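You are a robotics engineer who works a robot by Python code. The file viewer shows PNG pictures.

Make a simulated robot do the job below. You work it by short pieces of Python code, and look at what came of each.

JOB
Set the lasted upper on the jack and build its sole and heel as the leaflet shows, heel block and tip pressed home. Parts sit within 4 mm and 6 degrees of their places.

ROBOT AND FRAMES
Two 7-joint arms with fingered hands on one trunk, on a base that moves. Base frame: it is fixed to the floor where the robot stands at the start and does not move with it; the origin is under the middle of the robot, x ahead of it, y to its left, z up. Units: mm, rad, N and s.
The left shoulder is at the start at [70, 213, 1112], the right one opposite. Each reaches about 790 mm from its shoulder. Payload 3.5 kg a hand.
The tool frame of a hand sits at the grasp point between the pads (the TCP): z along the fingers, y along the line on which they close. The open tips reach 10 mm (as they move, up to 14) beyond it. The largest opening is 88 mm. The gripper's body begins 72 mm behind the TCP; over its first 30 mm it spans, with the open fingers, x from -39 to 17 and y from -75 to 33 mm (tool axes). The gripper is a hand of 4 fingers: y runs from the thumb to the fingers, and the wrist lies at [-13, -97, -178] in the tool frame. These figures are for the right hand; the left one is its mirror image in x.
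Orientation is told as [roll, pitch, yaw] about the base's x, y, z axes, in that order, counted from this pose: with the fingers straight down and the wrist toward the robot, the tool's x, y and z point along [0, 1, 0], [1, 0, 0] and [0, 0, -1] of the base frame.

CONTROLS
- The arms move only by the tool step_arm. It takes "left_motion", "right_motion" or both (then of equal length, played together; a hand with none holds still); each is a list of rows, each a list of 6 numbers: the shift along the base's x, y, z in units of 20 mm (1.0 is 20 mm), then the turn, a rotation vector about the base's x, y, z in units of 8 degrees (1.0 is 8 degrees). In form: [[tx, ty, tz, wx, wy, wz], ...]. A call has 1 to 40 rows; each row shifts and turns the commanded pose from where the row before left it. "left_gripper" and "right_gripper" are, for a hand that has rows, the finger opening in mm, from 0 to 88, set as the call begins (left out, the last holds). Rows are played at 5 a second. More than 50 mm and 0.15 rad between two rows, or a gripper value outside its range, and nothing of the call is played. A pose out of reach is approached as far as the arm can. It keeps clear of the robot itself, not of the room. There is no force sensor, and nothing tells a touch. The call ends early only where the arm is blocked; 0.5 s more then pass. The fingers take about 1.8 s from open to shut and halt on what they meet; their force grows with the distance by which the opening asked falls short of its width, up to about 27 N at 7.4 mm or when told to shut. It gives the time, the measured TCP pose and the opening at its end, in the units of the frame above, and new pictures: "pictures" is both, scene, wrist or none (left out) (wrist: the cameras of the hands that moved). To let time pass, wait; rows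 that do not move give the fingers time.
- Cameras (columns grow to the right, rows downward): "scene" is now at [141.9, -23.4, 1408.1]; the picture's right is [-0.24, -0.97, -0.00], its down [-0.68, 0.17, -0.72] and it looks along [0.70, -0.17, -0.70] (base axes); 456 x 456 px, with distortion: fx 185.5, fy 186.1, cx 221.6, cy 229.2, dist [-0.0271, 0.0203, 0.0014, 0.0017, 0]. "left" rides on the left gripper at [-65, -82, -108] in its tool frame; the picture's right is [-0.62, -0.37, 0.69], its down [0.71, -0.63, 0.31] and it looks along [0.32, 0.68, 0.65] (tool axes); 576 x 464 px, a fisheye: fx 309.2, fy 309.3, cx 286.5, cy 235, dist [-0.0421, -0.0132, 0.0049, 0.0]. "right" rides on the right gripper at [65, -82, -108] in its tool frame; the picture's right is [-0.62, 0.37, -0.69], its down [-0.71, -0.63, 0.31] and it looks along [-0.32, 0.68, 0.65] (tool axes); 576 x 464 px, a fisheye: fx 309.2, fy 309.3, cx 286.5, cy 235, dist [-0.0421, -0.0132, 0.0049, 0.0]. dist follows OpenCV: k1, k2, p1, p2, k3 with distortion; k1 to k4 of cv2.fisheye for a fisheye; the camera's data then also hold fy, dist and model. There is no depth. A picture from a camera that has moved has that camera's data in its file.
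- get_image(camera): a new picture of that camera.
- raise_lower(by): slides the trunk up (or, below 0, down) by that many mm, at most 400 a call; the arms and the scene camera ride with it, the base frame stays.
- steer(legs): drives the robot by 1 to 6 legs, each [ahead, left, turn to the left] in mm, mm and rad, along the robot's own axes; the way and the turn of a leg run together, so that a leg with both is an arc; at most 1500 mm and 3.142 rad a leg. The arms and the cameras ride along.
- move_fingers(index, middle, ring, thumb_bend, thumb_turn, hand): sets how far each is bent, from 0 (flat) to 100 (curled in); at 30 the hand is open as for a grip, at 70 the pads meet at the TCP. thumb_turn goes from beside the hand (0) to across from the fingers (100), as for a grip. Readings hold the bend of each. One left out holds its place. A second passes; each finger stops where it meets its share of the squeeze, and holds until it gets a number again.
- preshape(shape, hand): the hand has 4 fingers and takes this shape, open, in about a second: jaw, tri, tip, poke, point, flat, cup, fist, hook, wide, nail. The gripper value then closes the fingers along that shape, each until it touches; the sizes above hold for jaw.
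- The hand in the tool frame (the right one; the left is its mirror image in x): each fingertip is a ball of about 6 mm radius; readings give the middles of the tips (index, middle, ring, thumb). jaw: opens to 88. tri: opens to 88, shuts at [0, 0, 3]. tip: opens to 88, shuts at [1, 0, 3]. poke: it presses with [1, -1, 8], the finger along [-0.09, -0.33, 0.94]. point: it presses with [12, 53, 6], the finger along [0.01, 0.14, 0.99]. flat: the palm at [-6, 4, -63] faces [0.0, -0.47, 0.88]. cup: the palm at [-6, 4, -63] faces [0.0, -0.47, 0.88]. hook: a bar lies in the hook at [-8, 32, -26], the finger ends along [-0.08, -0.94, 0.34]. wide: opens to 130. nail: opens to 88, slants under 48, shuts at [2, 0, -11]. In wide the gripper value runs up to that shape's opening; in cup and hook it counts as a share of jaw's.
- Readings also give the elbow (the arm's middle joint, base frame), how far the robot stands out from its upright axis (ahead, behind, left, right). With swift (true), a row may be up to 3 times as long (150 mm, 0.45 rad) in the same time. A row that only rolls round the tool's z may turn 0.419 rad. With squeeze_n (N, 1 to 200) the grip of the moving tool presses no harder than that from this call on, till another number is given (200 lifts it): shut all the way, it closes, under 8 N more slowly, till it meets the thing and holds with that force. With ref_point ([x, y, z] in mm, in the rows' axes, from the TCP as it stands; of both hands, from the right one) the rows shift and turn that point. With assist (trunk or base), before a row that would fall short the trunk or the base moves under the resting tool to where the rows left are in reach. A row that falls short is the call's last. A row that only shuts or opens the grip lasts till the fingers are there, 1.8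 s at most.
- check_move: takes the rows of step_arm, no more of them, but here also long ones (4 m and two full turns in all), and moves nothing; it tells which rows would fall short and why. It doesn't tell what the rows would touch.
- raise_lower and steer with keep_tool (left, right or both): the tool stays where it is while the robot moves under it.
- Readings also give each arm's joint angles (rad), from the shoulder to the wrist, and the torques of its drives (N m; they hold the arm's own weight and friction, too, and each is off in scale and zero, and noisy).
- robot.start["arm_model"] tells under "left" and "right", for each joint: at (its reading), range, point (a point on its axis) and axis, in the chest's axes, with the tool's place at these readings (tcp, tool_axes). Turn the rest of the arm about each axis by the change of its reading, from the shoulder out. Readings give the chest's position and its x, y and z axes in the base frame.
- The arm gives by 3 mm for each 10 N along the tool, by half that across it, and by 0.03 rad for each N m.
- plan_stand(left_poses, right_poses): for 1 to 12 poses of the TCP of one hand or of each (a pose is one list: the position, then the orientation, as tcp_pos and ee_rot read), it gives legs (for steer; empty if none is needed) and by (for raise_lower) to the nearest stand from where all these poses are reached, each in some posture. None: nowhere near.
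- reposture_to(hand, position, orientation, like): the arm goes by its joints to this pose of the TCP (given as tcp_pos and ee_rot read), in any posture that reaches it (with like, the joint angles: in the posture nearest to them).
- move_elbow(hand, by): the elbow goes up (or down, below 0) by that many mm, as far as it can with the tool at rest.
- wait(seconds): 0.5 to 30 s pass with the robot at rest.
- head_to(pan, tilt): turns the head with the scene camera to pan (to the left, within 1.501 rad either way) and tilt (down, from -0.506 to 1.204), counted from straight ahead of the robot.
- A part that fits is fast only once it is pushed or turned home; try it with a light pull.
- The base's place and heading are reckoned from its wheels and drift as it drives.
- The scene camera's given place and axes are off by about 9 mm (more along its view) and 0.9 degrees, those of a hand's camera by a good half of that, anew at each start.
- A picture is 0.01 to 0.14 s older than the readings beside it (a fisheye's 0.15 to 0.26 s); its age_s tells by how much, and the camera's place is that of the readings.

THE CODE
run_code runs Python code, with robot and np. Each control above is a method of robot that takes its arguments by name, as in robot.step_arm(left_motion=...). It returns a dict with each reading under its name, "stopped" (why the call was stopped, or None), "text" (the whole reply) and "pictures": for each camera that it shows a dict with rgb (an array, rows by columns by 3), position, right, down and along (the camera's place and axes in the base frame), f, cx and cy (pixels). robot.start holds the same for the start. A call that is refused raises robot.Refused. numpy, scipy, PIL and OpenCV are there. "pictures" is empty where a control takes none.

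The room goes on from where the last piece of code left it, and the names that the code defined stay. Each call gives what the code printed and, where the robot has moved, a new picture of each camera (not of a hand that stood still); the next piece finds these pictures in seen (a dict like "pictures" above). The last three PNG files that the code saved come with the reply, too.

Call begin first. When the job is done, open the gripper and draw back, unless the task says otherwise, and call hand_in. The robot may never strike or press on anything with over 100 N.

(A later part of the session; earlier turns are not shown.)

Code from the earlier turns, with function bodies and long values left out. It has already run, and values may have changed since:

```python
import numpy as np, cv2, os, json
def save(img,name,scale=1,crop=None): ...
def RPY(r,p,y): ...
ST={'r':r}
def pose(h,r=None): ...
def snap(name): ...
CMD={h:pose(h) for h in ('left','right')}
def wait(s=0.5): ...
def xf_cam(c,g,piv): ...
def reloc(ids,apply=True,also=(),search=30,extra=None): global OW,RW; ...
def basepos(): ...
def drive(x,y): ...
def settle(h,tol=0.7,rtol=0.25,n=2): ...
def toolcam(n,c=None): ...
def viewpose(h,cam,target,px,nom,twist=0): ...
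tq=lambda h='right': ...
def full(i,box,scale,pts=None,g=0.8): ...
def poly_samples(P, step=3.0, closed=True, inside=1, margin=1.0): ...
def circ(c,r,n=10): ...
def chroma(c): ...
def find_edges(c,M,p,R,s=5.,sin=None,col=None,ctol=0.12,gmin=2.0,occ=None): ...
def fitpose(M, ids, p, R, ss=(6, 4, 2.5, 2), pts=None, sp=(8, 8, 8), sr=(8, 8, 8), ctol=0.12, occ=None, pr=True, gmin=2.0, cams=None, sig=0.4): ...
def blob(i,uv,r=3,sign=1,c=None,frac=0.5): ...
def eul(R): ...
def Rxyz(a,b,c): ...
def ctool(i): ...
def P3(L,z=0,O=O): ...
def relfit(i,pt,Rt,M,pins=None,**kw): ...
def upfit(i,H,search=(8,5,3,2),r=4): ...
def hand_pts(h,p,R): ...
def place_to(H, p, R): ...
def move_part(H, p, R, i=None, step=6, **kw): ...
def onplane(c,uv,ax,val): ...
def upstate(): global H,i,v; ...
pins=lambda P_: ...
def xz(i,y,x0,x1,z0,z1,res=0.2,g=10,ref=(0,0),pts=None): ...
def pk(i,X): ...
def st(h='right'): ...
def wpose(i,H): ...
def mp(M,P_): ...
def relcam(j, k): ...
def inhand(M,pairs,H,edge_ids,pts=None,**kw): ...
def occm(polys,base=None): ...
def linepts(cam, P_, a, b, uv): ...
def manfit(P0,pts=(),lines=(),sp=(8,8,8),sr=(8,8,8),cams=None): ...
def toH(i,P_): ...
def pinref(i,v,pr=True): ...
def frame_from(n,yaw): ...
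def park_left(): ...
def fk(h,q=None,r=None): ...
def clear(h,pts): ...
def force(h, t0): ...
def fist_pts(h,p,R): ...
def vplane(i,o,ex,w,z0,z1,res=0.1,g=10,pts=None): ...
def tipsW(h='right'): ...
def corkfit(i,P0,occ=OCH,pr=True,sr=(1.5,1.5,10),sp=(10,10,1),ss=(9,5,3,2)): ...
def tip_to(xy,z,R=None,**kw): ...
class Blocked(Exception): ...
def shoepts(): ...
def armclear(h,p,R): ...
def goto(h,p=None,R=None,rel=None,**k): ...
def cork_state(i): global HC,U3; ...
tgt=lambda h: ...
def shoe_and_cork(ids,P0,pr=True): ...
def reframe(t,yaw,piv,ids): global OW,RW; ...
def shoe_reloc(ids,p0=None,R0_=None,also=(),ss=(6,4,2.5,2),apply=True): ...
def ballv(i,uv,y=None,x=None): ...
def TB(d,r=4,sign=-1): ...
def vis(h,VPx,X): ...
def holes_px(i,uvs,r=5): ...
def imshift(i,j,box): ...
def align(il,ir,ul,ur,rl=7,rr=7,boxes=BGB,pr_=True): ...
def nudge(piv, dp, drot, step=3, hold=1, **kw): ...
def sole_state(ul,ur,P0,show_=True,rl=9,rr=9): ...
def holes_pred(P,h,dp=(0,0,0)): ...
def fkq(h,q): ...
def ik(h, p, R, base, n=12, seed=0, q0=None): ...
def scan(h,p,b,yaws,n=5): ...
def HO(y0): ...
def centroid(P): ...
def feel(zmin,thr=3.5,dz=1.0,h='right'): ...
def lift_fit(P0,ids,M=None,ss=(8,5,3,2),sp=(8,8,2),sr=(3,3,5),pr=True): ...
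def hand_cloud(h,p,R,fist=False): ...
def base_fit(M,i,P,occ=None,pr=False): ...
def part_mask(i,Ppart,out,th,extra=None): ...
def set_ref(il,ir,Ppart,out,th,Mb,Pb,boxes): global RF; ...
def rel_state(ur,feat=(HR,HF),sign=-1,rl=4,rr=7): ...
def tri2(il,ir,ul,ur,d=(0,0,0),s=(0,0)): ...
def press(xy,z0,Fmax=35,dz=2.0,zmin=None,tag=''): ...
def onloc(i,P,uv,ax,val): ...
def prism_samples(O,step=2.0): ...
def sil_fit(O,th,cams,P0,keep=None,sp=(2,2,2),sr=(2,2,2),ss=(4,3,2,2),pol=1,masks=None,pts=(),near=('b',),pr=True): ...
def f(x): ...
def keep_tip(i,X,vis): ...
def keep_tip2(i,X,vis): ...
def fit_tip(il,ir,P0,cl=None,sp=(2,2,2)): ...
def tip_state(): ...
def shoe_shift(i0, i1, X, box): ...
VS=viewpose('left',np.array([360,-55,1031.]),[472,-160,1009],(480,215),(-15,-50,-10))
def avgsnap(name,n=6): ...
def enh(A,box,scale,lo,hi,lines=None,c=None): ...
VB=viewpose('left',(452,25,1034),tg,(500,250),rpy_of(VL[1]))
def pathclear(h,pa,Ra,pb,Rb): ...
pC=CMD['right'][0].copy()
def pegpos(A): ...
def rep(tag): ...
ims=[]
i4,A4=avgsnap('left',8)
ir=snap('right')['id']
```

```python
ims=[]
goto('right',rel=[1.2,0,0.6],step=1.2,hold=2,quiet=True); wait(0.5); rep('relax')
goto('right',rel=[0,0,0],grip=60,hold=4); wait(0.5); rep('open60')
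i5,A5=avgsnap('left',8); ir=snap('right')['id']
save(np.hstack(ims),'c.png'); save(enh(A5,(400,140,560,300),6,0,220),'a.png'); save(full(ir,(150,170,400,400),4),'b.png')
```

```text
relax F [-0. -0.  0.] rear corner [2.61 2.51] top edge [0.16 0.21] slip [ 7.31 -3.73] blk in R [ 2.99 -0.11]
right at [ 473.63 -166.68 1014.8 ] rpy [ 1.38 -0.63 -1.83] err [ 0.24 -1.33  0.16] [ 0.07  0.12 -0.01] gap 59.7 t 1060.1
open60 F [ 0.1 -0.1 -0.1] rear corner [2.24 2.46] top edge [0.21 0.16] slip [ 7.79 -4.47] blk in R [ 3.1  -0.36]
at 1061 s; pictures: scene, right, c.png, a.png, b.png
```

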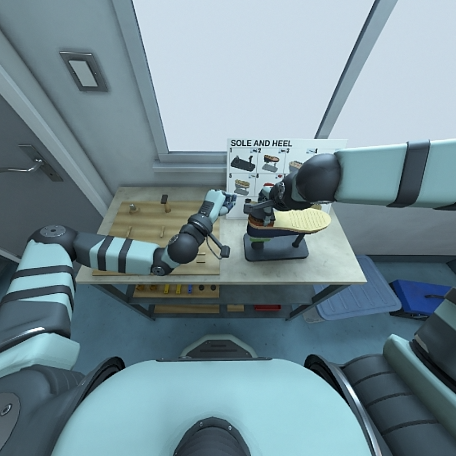

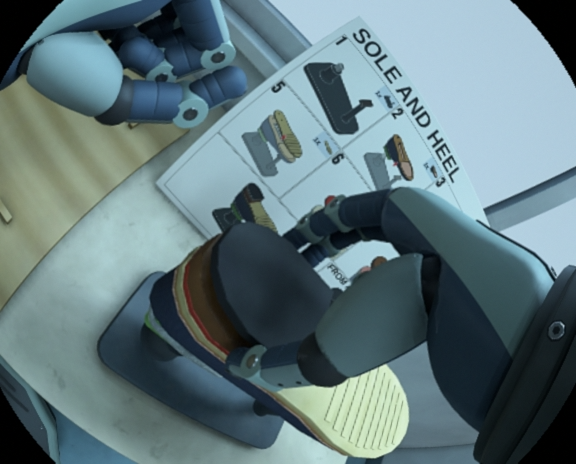

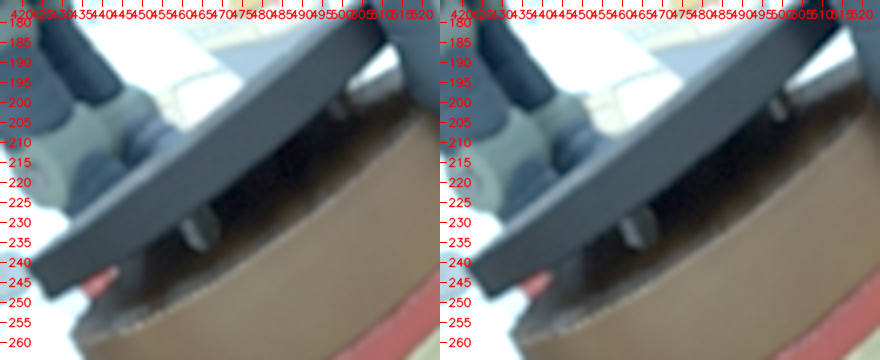

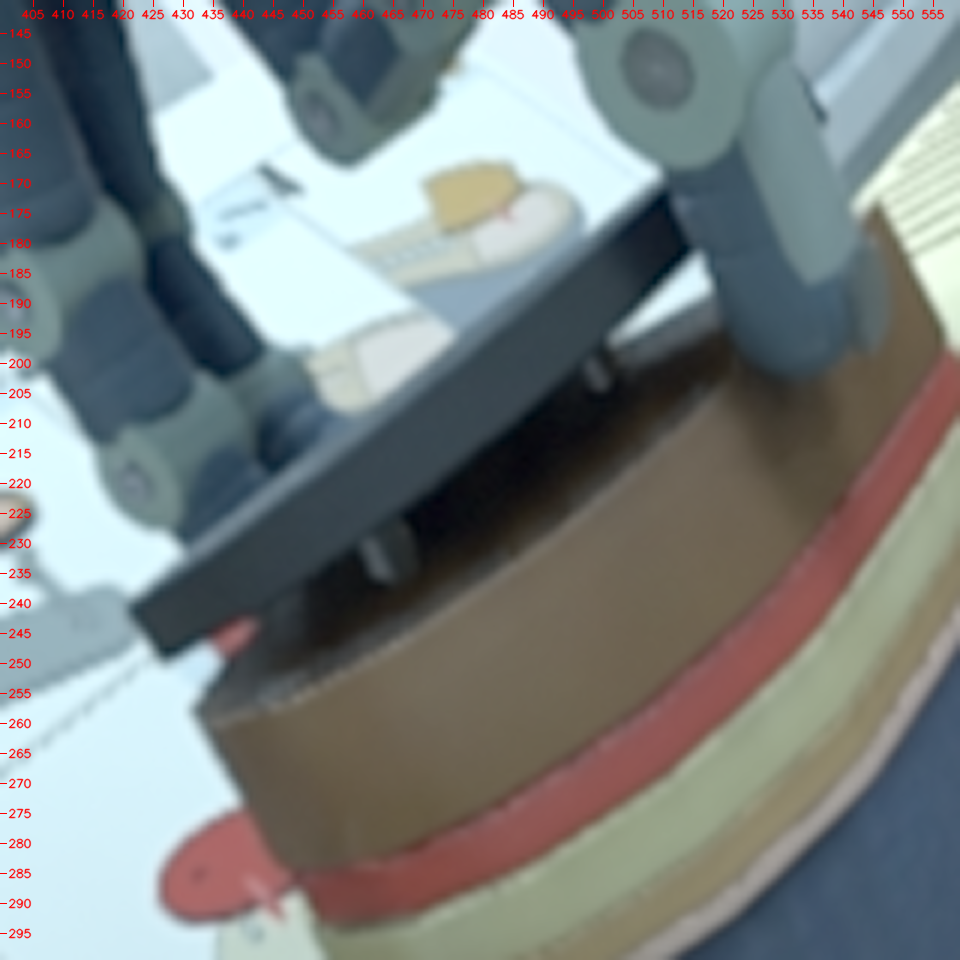

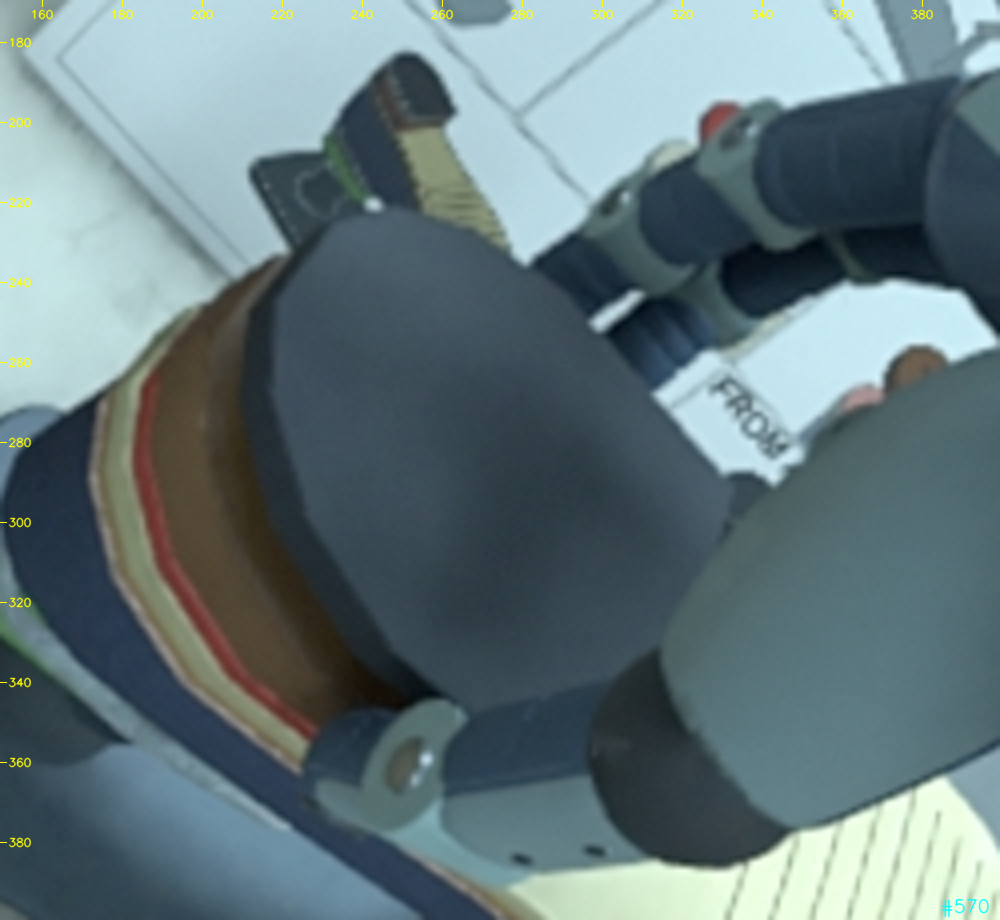

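```python
goto('right',rel=[0,0,0],grip=76,hold=4); 
goto('right',rel=[0,0,45],step=8,hold=1); wait(0.5)
i6,A6=avgsnap('left',8); ir=snap('right')['id']
save(enh(A6,(400,140,560,300),6,0,220),'a.png')
goto('left',*VB,hold=1); wait(0.6); j6,B6=avgsnap('left',8)
save(enh(B6,(440,195,560,315),8,0,200),'b.png')
```

```text
right at [ 473.63 -166.68 1014.8 ] rpy [ 1.38 -0.63 -1.83] err [ 0.24 -1.33  0.16] [ 0.07  0.12 -0.01] gap 75.9 t 1062.2
right at [ 474.5  -166.93 1060.1 ] rpy [ 1.38 -0.63 -1.83] err [ 1.11 -1.58  0.46] [ 0.07  0.12 -0.01] gap 75.9 t 1063.9
left at [ 550.35  -84.35 1053.4 ] rpy [-29.45 -62.74 -48.36] err [-0.82  0.87  0.08] [ 0.01  0.01 -0.2 ] gap 0.1 t 1066.5
at 1067 s; pictures: scene, right, left, a.png, b.png
```

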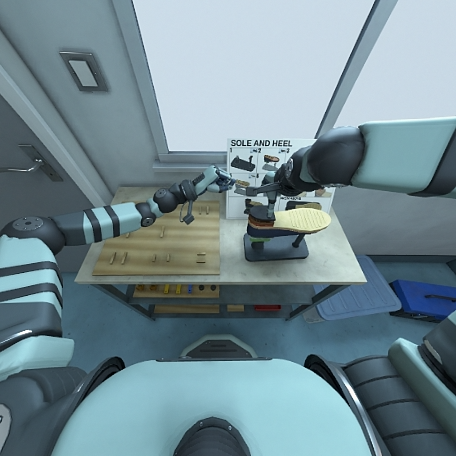

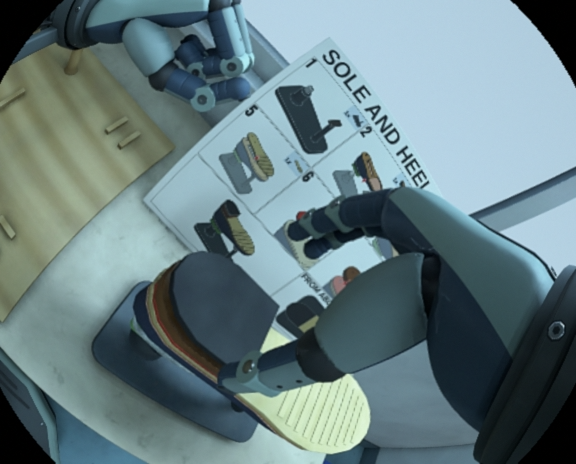

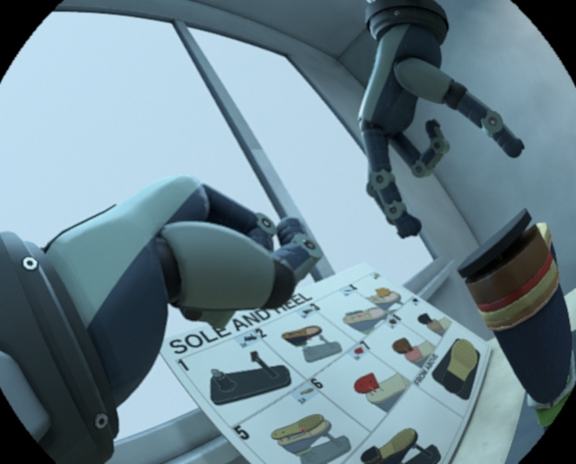

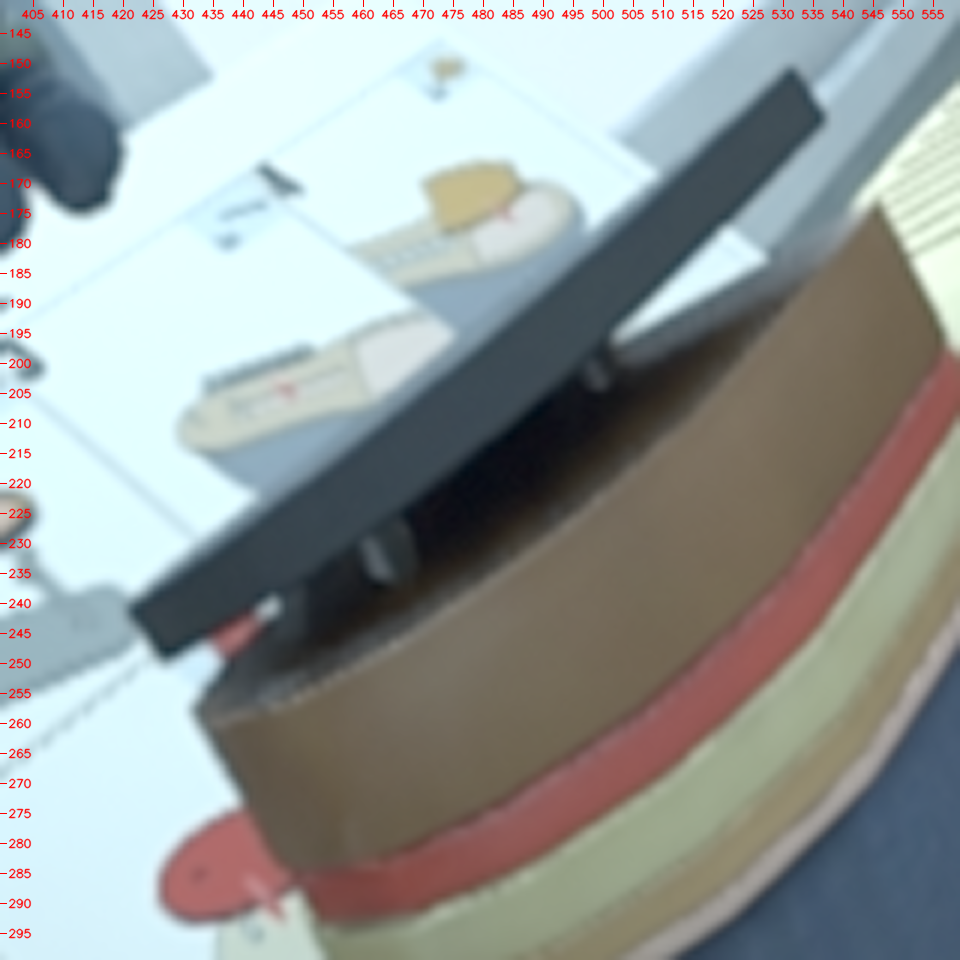

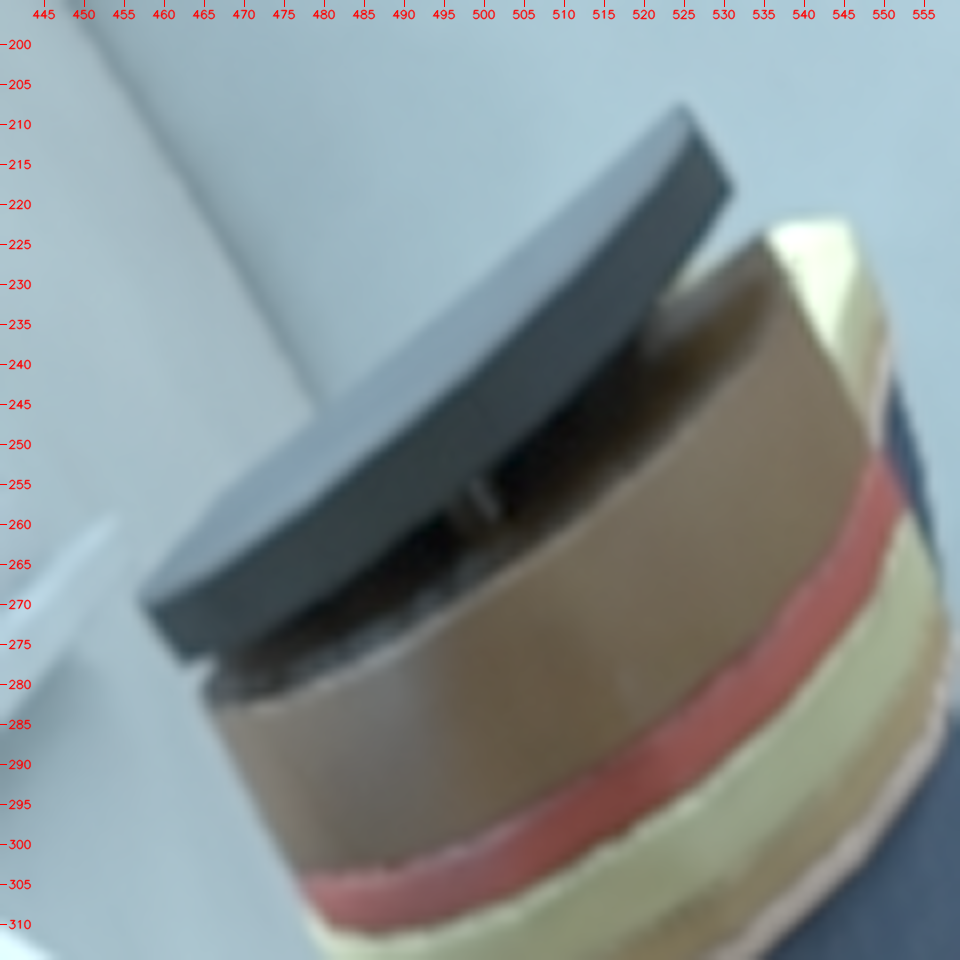

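```python
goto('right',rel=[0,0,15],step=8)
ST['r']=robot.preshape(shape='poke',hand='right')
goto('right',rel=[0,0,0],grip=0,squeeze_n=200,hold=2)
xy=np.array([470.0,-162.0])
tip_to(xy,1044,RPY(0,0,0),step=10,hold=1)
tip_to(xy,1033,step=4,hold=1); wait(0.5)
print(tipsW('right'))
j7,B7=avgsnap('left',5); save(enh(B7,(420,170,570,320),6,0,200),'b.png')
```

```text
right at [ 473.48 -166.95 1075.9 ] rpy [ 1.38 -0.63 -1.83] err [ 0.09 -1.61  1.26] [ 0.07  0.12 -0.01] gap 75.9 t 1067.8
right at [ 473.58 -166.97 1075.6 ] rpy [ 1.38 -0.63 -1.83] err [ 0.18 -1.62  0.96] [ 0.07  0.12 -0.01] gap 0.0 t 1070.2
right at [ 469.29 -165.41 1043.6 ] rpy [0.11 0.06 0.06] err [ 0.29 -1.11 -0.4 ] [0.11 0.06 0.06] gap 0.0 t 1071.5
right at [ 469.31 -164.7  1033.2 ] rpy [ 0.06 -0.06  0.06] err [ 0.31 -0.4   0.2 ] [ 0.06 -0.06  0.06] gap 0.0 t 1072.4
[[ 470.31 -163.01 1030.3 ]
 [ 465.47 -171.7  1073.18]
 [ 462.58 -185.22 1080.15]
 [ 467.07 -159.69 1067.61]]
at 1073 s; pictures: scene, right, b.png
```

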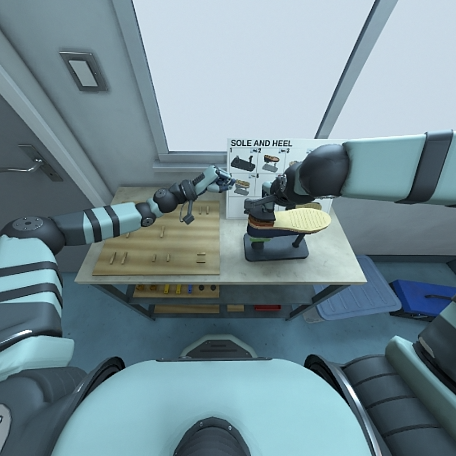

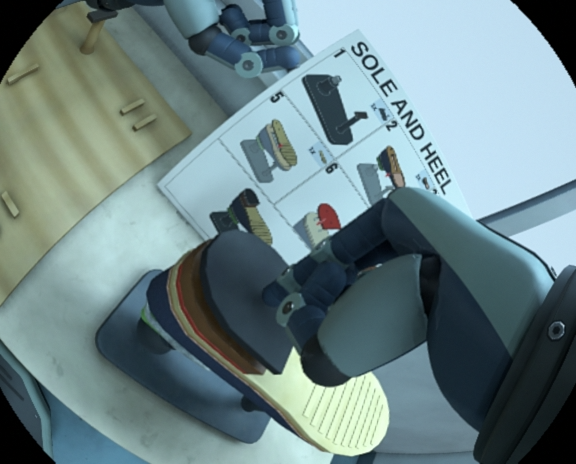

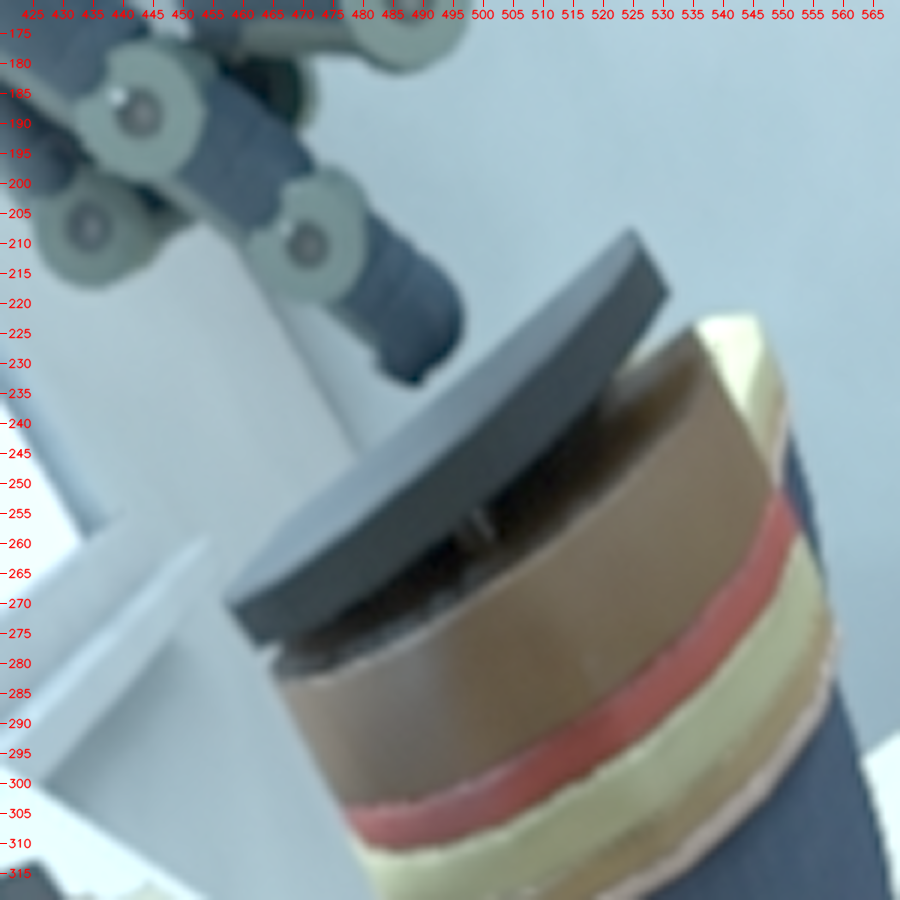

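```python
goto('right',rel=[0,0.5,-4],step=3,hold=1,quiet=True); t0=tq('right'); ims=[]
def pstep(dz=2,dx=0):
    goto('right',rel=[dx,0,-dz],step=dz,hold=2,quiet=True); wait(0.5); F=force('right',t0); pm=pose('right')[0]
    print('%.1f'%CMD['right'][0][2],pm,F.round(1),tipsW('right')[0])
    j,B=avgsnap('left',3); ims.append(enh(B,(450,195,560,305),4,0,200)); return F,pm
for k in range(8):
    F,pm=pstep()
    if F[2]>7 or np.hypot(*F[:2])>6: break
while len(ims)%4: ims.append(ims[-1]*0)
save(np.vstack([np.hstack(ims[k:k+4]) for k in range(0,len(ims),4)]),'c.png')
```

```text
1027.0 [ 469.01 -164.65 1027.9 ] [-1.  -0.5  1.8] [ 466.92 -162.55 1026.3 ]
1025.0 [ 468.51 -164.05 1028.4 ] [-2.6 -0.1  5.8] [ 467.82 -161.85 1026.61]
1023.0 [ 468.69 -163.58 1028.2 ] [-2.6  0.1  8.3] [ 470.41 -161.47 1025.11]
at 1079 s; pictures: scene, right, c.png
```

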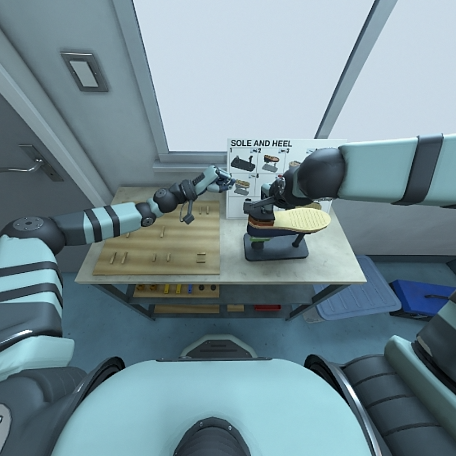

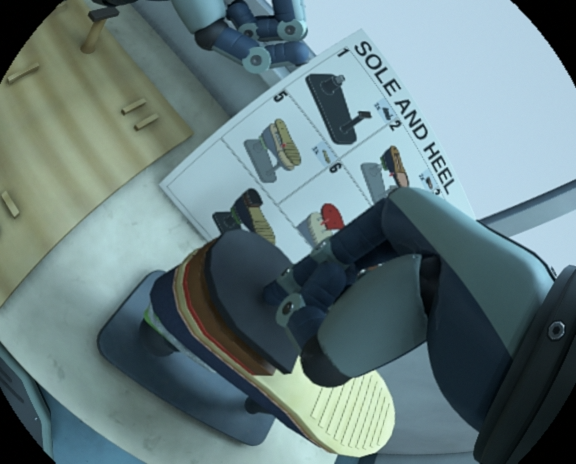

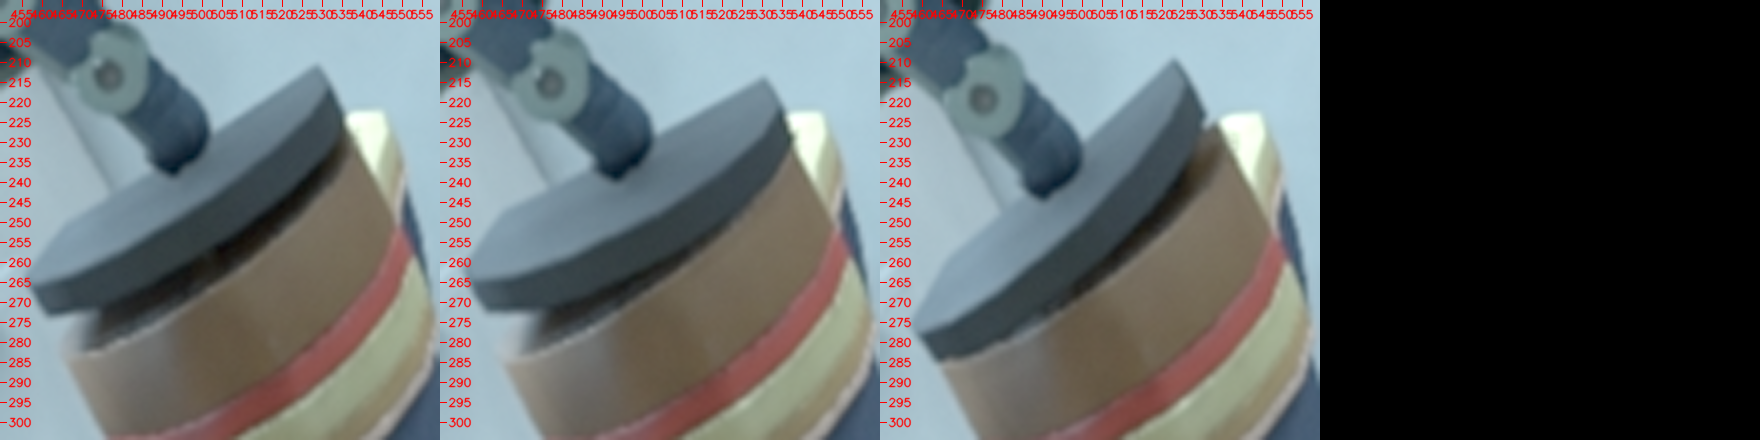

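```python
pc=pathclear('left',*CMD['left'],*VS); print(pc)
goto('left',*VS,hold=1); wait(0.6)
i7,A7=avgsnap('left',8); print(force('right',t0).round(1))
save(enh(A7,(400,140,560,300),6,0,200),'a.png')
```

```text
[47.62 38.65]
left at [ 507.5   -74.53 1031.1 ] rpy [-22.8  -55.18 -13.52] err [-0.7   0.32  0.03] [ 0.01 -0.01 -0.3 ] gap 0.1 t 1081.1
[-0.7  0.4  6.3]
at 1082 s; pictures: scene, left, a.png
```

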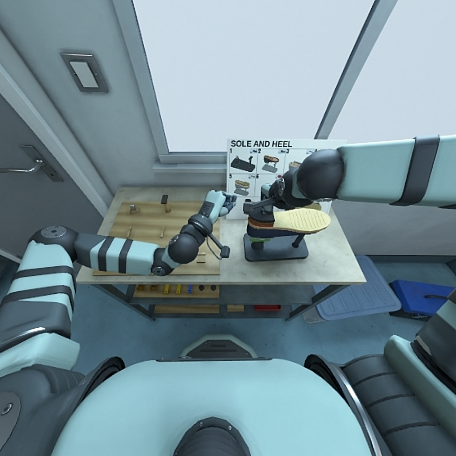

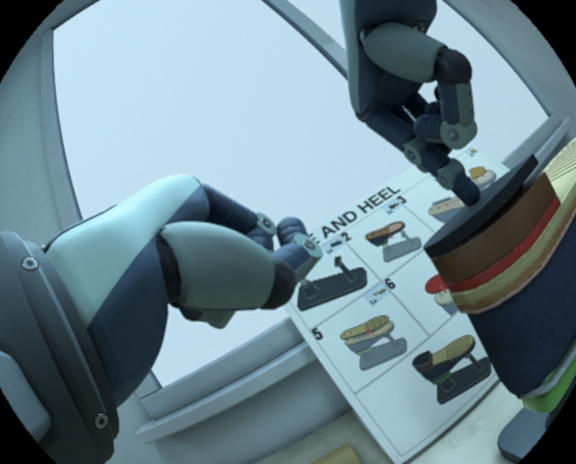

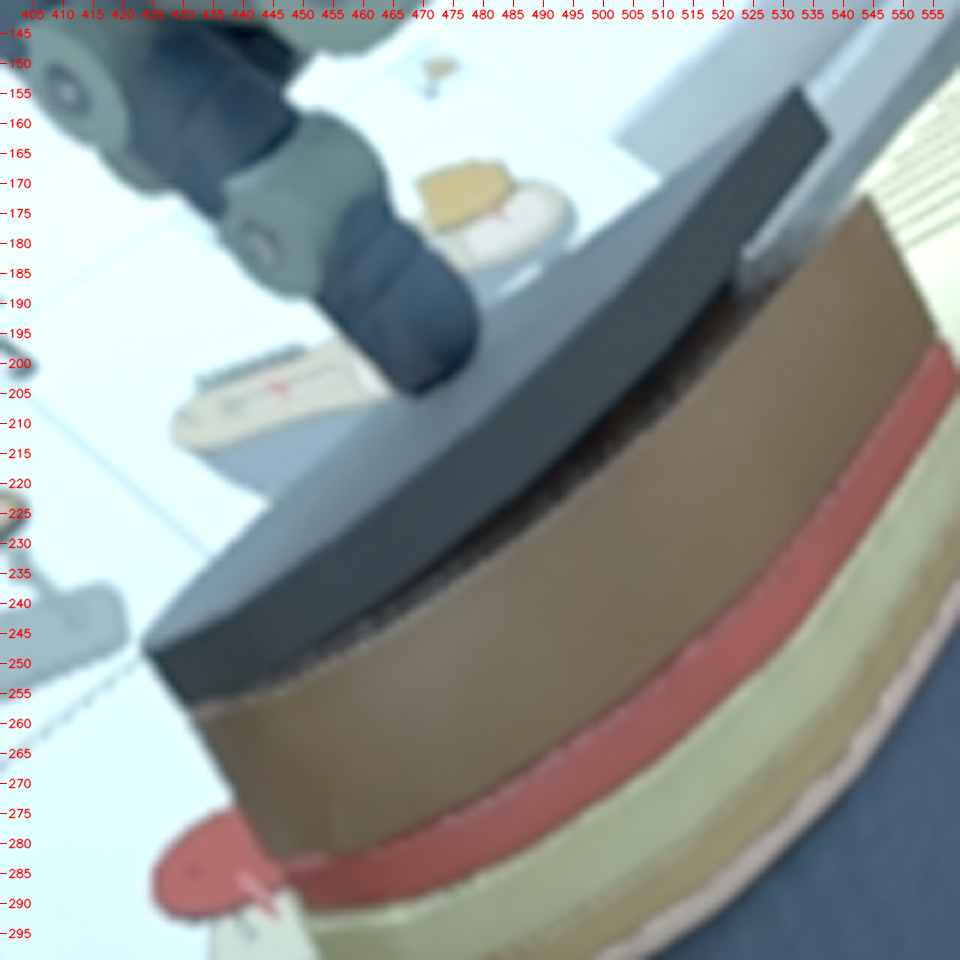

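```python
goto('right',rel=[0,0,11],step=3,hold=1); wait(0.5)
i8,A8=avgsnap('left',5); a=enh(A8,(410,140,560,290),5,0,200)
tip_to([472.0,-175.0],1034,step=4,hold=1); 
goto('right',rel=[0,0,-3],step=3,hold=1,quiet=True); t0=tq('right'); ims=[]
def pstep(dz=2,dx=0,box=(410,140,560,290),sc=3):
    goto('right',rel=[dx,0,-dz],step=dz,hold=2,quiet=True); wait(0.5); F=force('right',t0); pm=pose('right')[0]
    print('%.1f'%CMD['right'][0][2],pm,F.round(1),tipsW('right')[0])
    j,B=avgsnap('left',3); ims.append(enh(B,box,sc,0,200)); return F,pm
def sheet(n=4):
    I=list(ims)
    while len(I)%n: I.append(I[-1]*0)
    save(np.vstack([np.hstack(I[k:k+n]) for k in range(0,len(I),n)]),'c.png')
for k in range(8):
    F,pm=pstep()
    if F[2]>8 or np.hypot(*F[:2])>6: break
save(a,'a.png'); sheet()
```

```text
right at [ 468.71 -164.09 1032.8 ] rpy [ 0.11 -0.11 -0.12] err [-0.29 -0.29 -1.2 ] [ 0.11 -0.11 -0.12] gap 0.0 t 1082.9
right at [ 471.05 -177.39 1033.9 ] rpy [ 0.11 -0.11 -0.12] err [ 0.05 -0.09 -0.1 ] [ 0.11 -0.11 -0.12] gap 0.0 t 1084.8
1029.0 [ 471.12 -177.   1028.1 ] [ 1.1  0.3 -1. ] [ 472.13 -174.99 1025.31]
1027.0 [ 471.9  -177.74 1027.7 ] [1.5 0.2 0.4] [ 472.01 -176.04 1024.6 ]
1025.0 [ 471.46 -177.36 1026.3 ] [ 0.4 -0.2  4.6] [ 471.67 -174.96 1024.6 ]
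1023.0 [ 472.34 -177.01 1026.2 ] [ 5.6 -0.9  5. ] [ 471.16 -175.   1023.6 ]
1021.0 [ 471.52 -176.46 1024.8 ] [ 2.3 -1.   6.3] [ 471.34 -174.25 1022.3 ]
1019.0 [ 471.21 -178.23 1024.  ] [ 3.  -0.6  9.8] [ 471.83 -176.23 1022.11]
at 1093 s; pictures: scene, right, a.png, c.png
```

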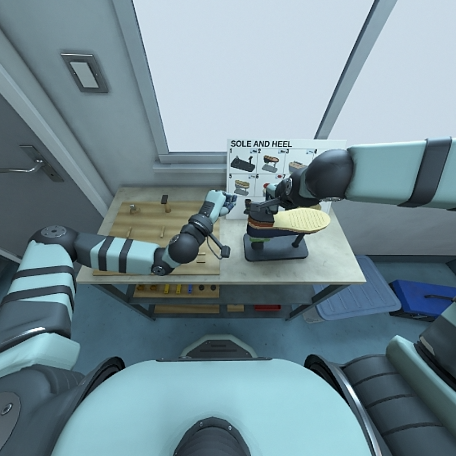

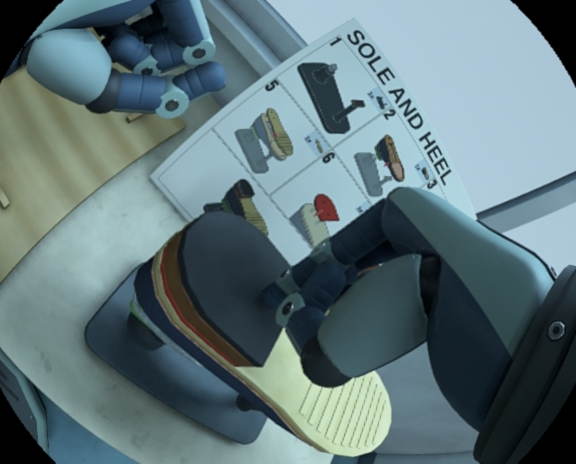

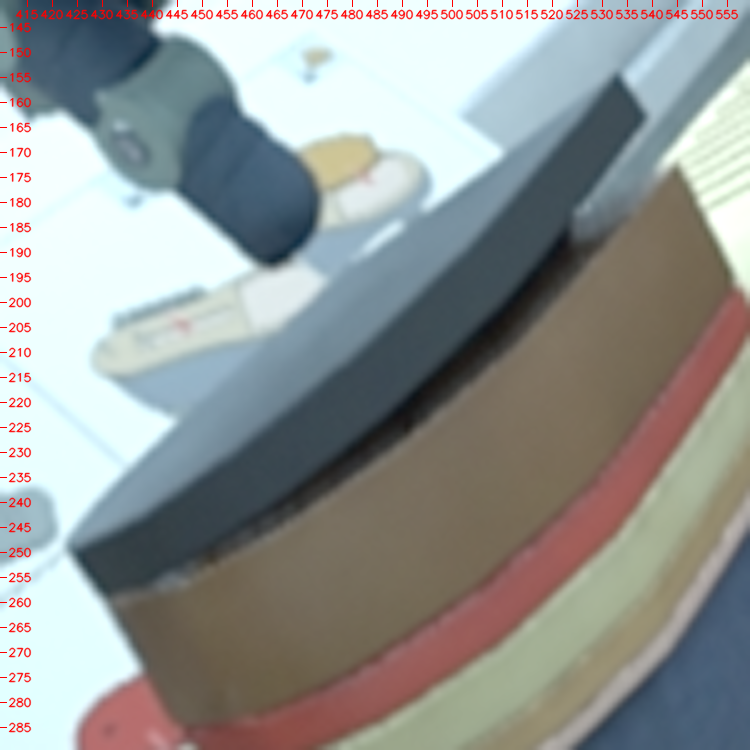

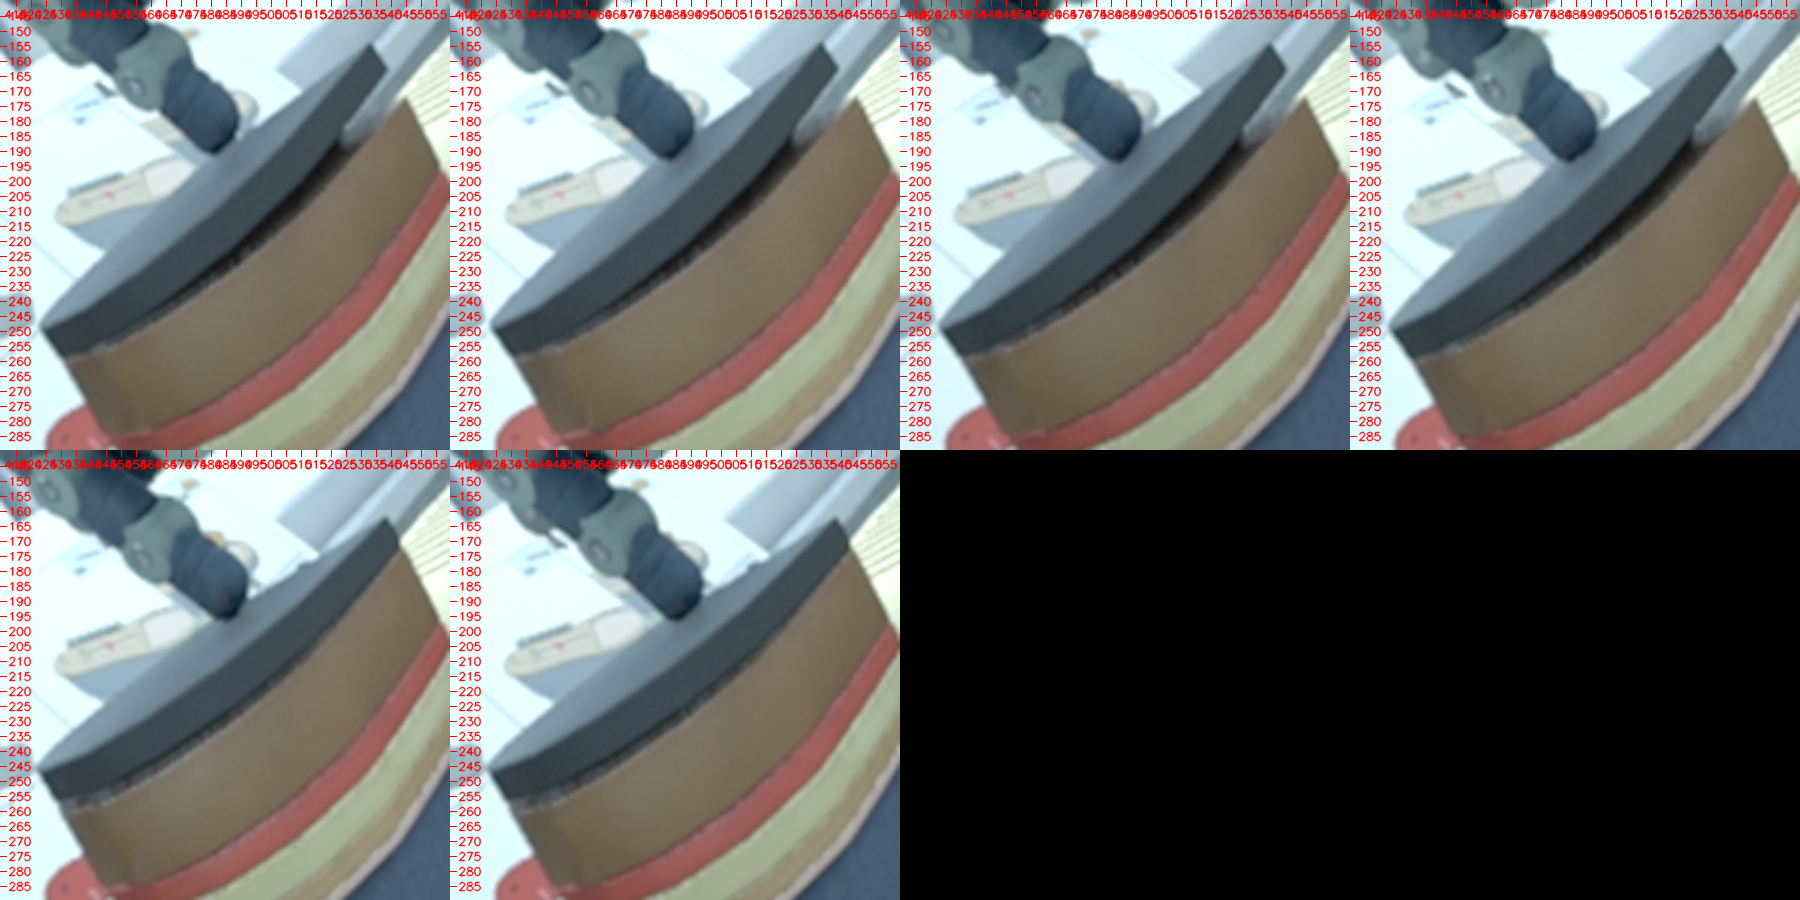

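```python
goto('right',rel=[0,0,12],step=3,hold=1); 
tip_to([473.0,-157.0],1031,step=4,hold=1); 
goto('right',rel=[0,0,-3],step=3,hold=1,quiet=True); t0=tq('right'); ims=[]
for k in range(12):
    F,pm=pstep()
    if F[2]>22 or np.hypot(*F[:2])>12 or CMD['right'][0][2]<pm[2]-14: break
sheet()
```

```text
right at [ 470.88 -177.77 1030.  ] rpy [ 0.11 -0.11 -0.  ] err [-0.12 -0.47 -1.  ] [ 0.11 -0.11 -0.  ] gap 0.0 t 1094.5
right at [ 472.84 -159.02 1031.4 ] rpy [ 0.06 -0.11 -0.  ] err [0.84 0.28 0.4 ] [ 0.06 -0.11 -0.  ] gap 0.0 t 1095.8
1026.0 [ 471.39 -159.18 1025.  ] [ 1.   0.4 -0.2] [ 472.2  -156.77 1021.61]
1024.0 [ 471.9  -159.17 1024.7 ] [2.9 0.1 2.5] [ 472.03 -157.77 1021.6 ]
1022.0 [ 472.85 -159.53 1025.5 ] [4.2 0.4 3.9] [ 474.38 -157.93 1022.92]
1020.0 [ 473.41 -159.23 1024.8 ] [3.9 0.1 7.5] [ 473.54 -157.02 1023.01]
1018.0 [ 472.88 -158.22 1023.2 ] [ 3.   0.6 10.1] [ 474.1  -156.11 1021.63]
1016.0 [ 472.99 -158.14 1023.1 ] [ 4.5  0.2 12.8] [ 472.95 -155.32 1020.51]
1014.0 [ 473.29 -158.19 1022.6 ] [ 4.  -0.4 15.9] [ 472.53 -156.27 1020.6 ]
1012.0 [ 472.72 -157.99 1022.9 ] [ 6.  -0.6 19.6] [ 472.85 -155.98 1021.42]
1010.0 [ 473.43 -158.52 1023.3 ] [ 6.5 -0.7 22.2] [ 472.17 -156.5  1021.69]
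at 1108 s; pictures: scene, right, c.png
```

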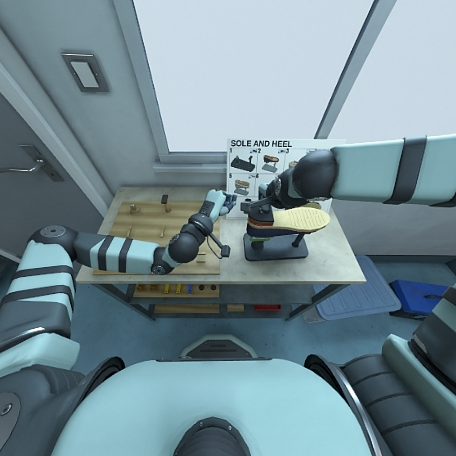

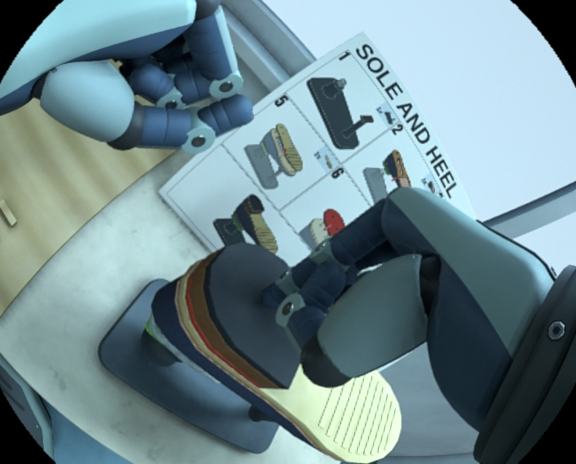

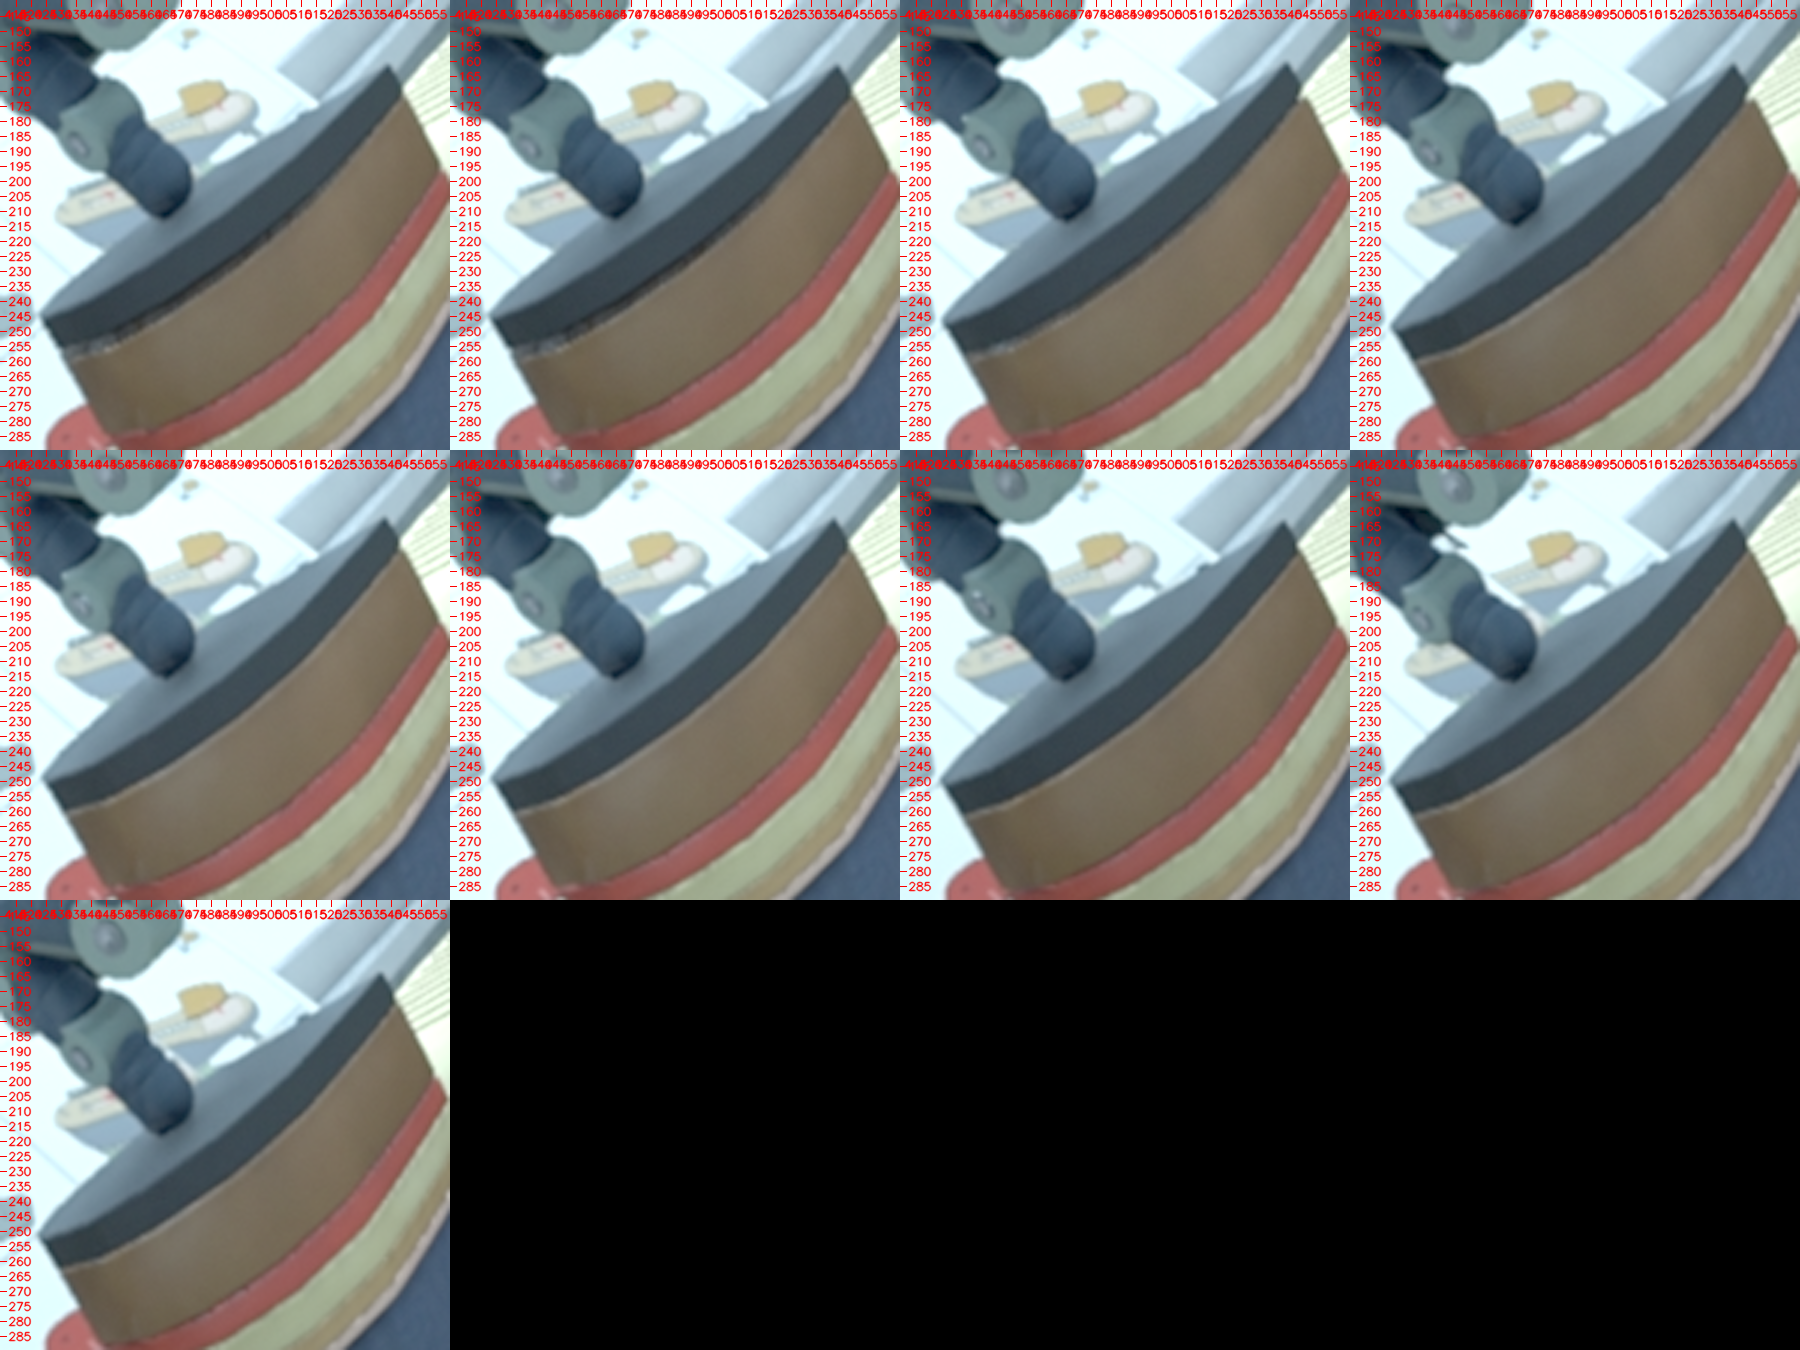

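```python
goto('right',rel=[0,0,20],step=3,hold=1); 
tip_to([472.3,-175.0],1030,step=4,hold=1); 
goto('right',rel=[0,0,-3],step=3,hold=1,quiet=True); t0=tq('right'); ims=[]
for k in range(10):
    F,pm=pstep()
    if F[2]>18 or np.hypot(*F[:2])>12 or CMD['right'][0][2]<pm[2]-13: break
goto('right',rel=[0,0,18],step=3,hold=1); goto('right',rel=[0,0,35],step=10,hold=1); wait(0.5)
i9,A9=avgsnap('left',6); save(enh(A9,(410,140,570,310),6,0,200),'a.png')
```

```text
right at [ 473.01 -159.77 1029.5 ] rpy [ 0.11  0.   -0.06] err [ 1.01 -0.47 -0.5 ] [ 0.11 -0.   -0.06] gap 0.0 t 1110.5
right at [ 471.46 -177.97 1030.1 ] rpy [ 0.11  0.   -0.06] err [ 0.16 -0.67  0.1 ] [ 0.11 -0.   -0.06] gap 0.0 t 1111.7
1025.0 [ 471.74 -178.12 1024.1 ] [ 1.5  0.1 -0.7] [ 472.84 -175.81 1020.4 ]
1023.0 [ 472.84 -178.21 1024.2 ] [ 3.4 -0.   1. ] [ 472.84 -175.81 1022.3 ]
1021.0 [ 472.99 -177.32 1024.8 ] [3.  0.  5.4] [ 472.72 -175.91 1022.  ]
1019.0 [ 473.11 -177.24 1024.6 ] [ 3.8 -0.5  8.4] [ 472.84 -175.83 1021.8 ]
1017.0 [ 473.52 -177.21 1024.7 ] [ 5.7 -1.  11.8] [ 474.26 -175.2  1022.12]
1015.0 [ 472.41 -177.73 1025.  ] [ 6.6 -1.3 14.7] [ 473.16 -175.72 1022.42]
1013.0 [ 475.23 -177.31 1022.6 ] [12.2 -2.3 16.7] [ 472.26 -175.28 1021.85]
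right at [ 470.69 -177.73 1030.3 ] rpy [ 0.   -0.06 -0.  ] err [-0.61 -0.43 -0.7 ] [-0.   -0.06 -0.  ] gap 0.0 t 1123.1
right at [ 471.67 -176.18 1064.7 ] rpy [ 0.   -0.06 -0.  ] err [ 0.37  1.12 -1.3 ] [-0.   -0.06 -0.  ] gap 0.0 t 1124.3
at 1125 s; pictures: scene, right, a.png
```

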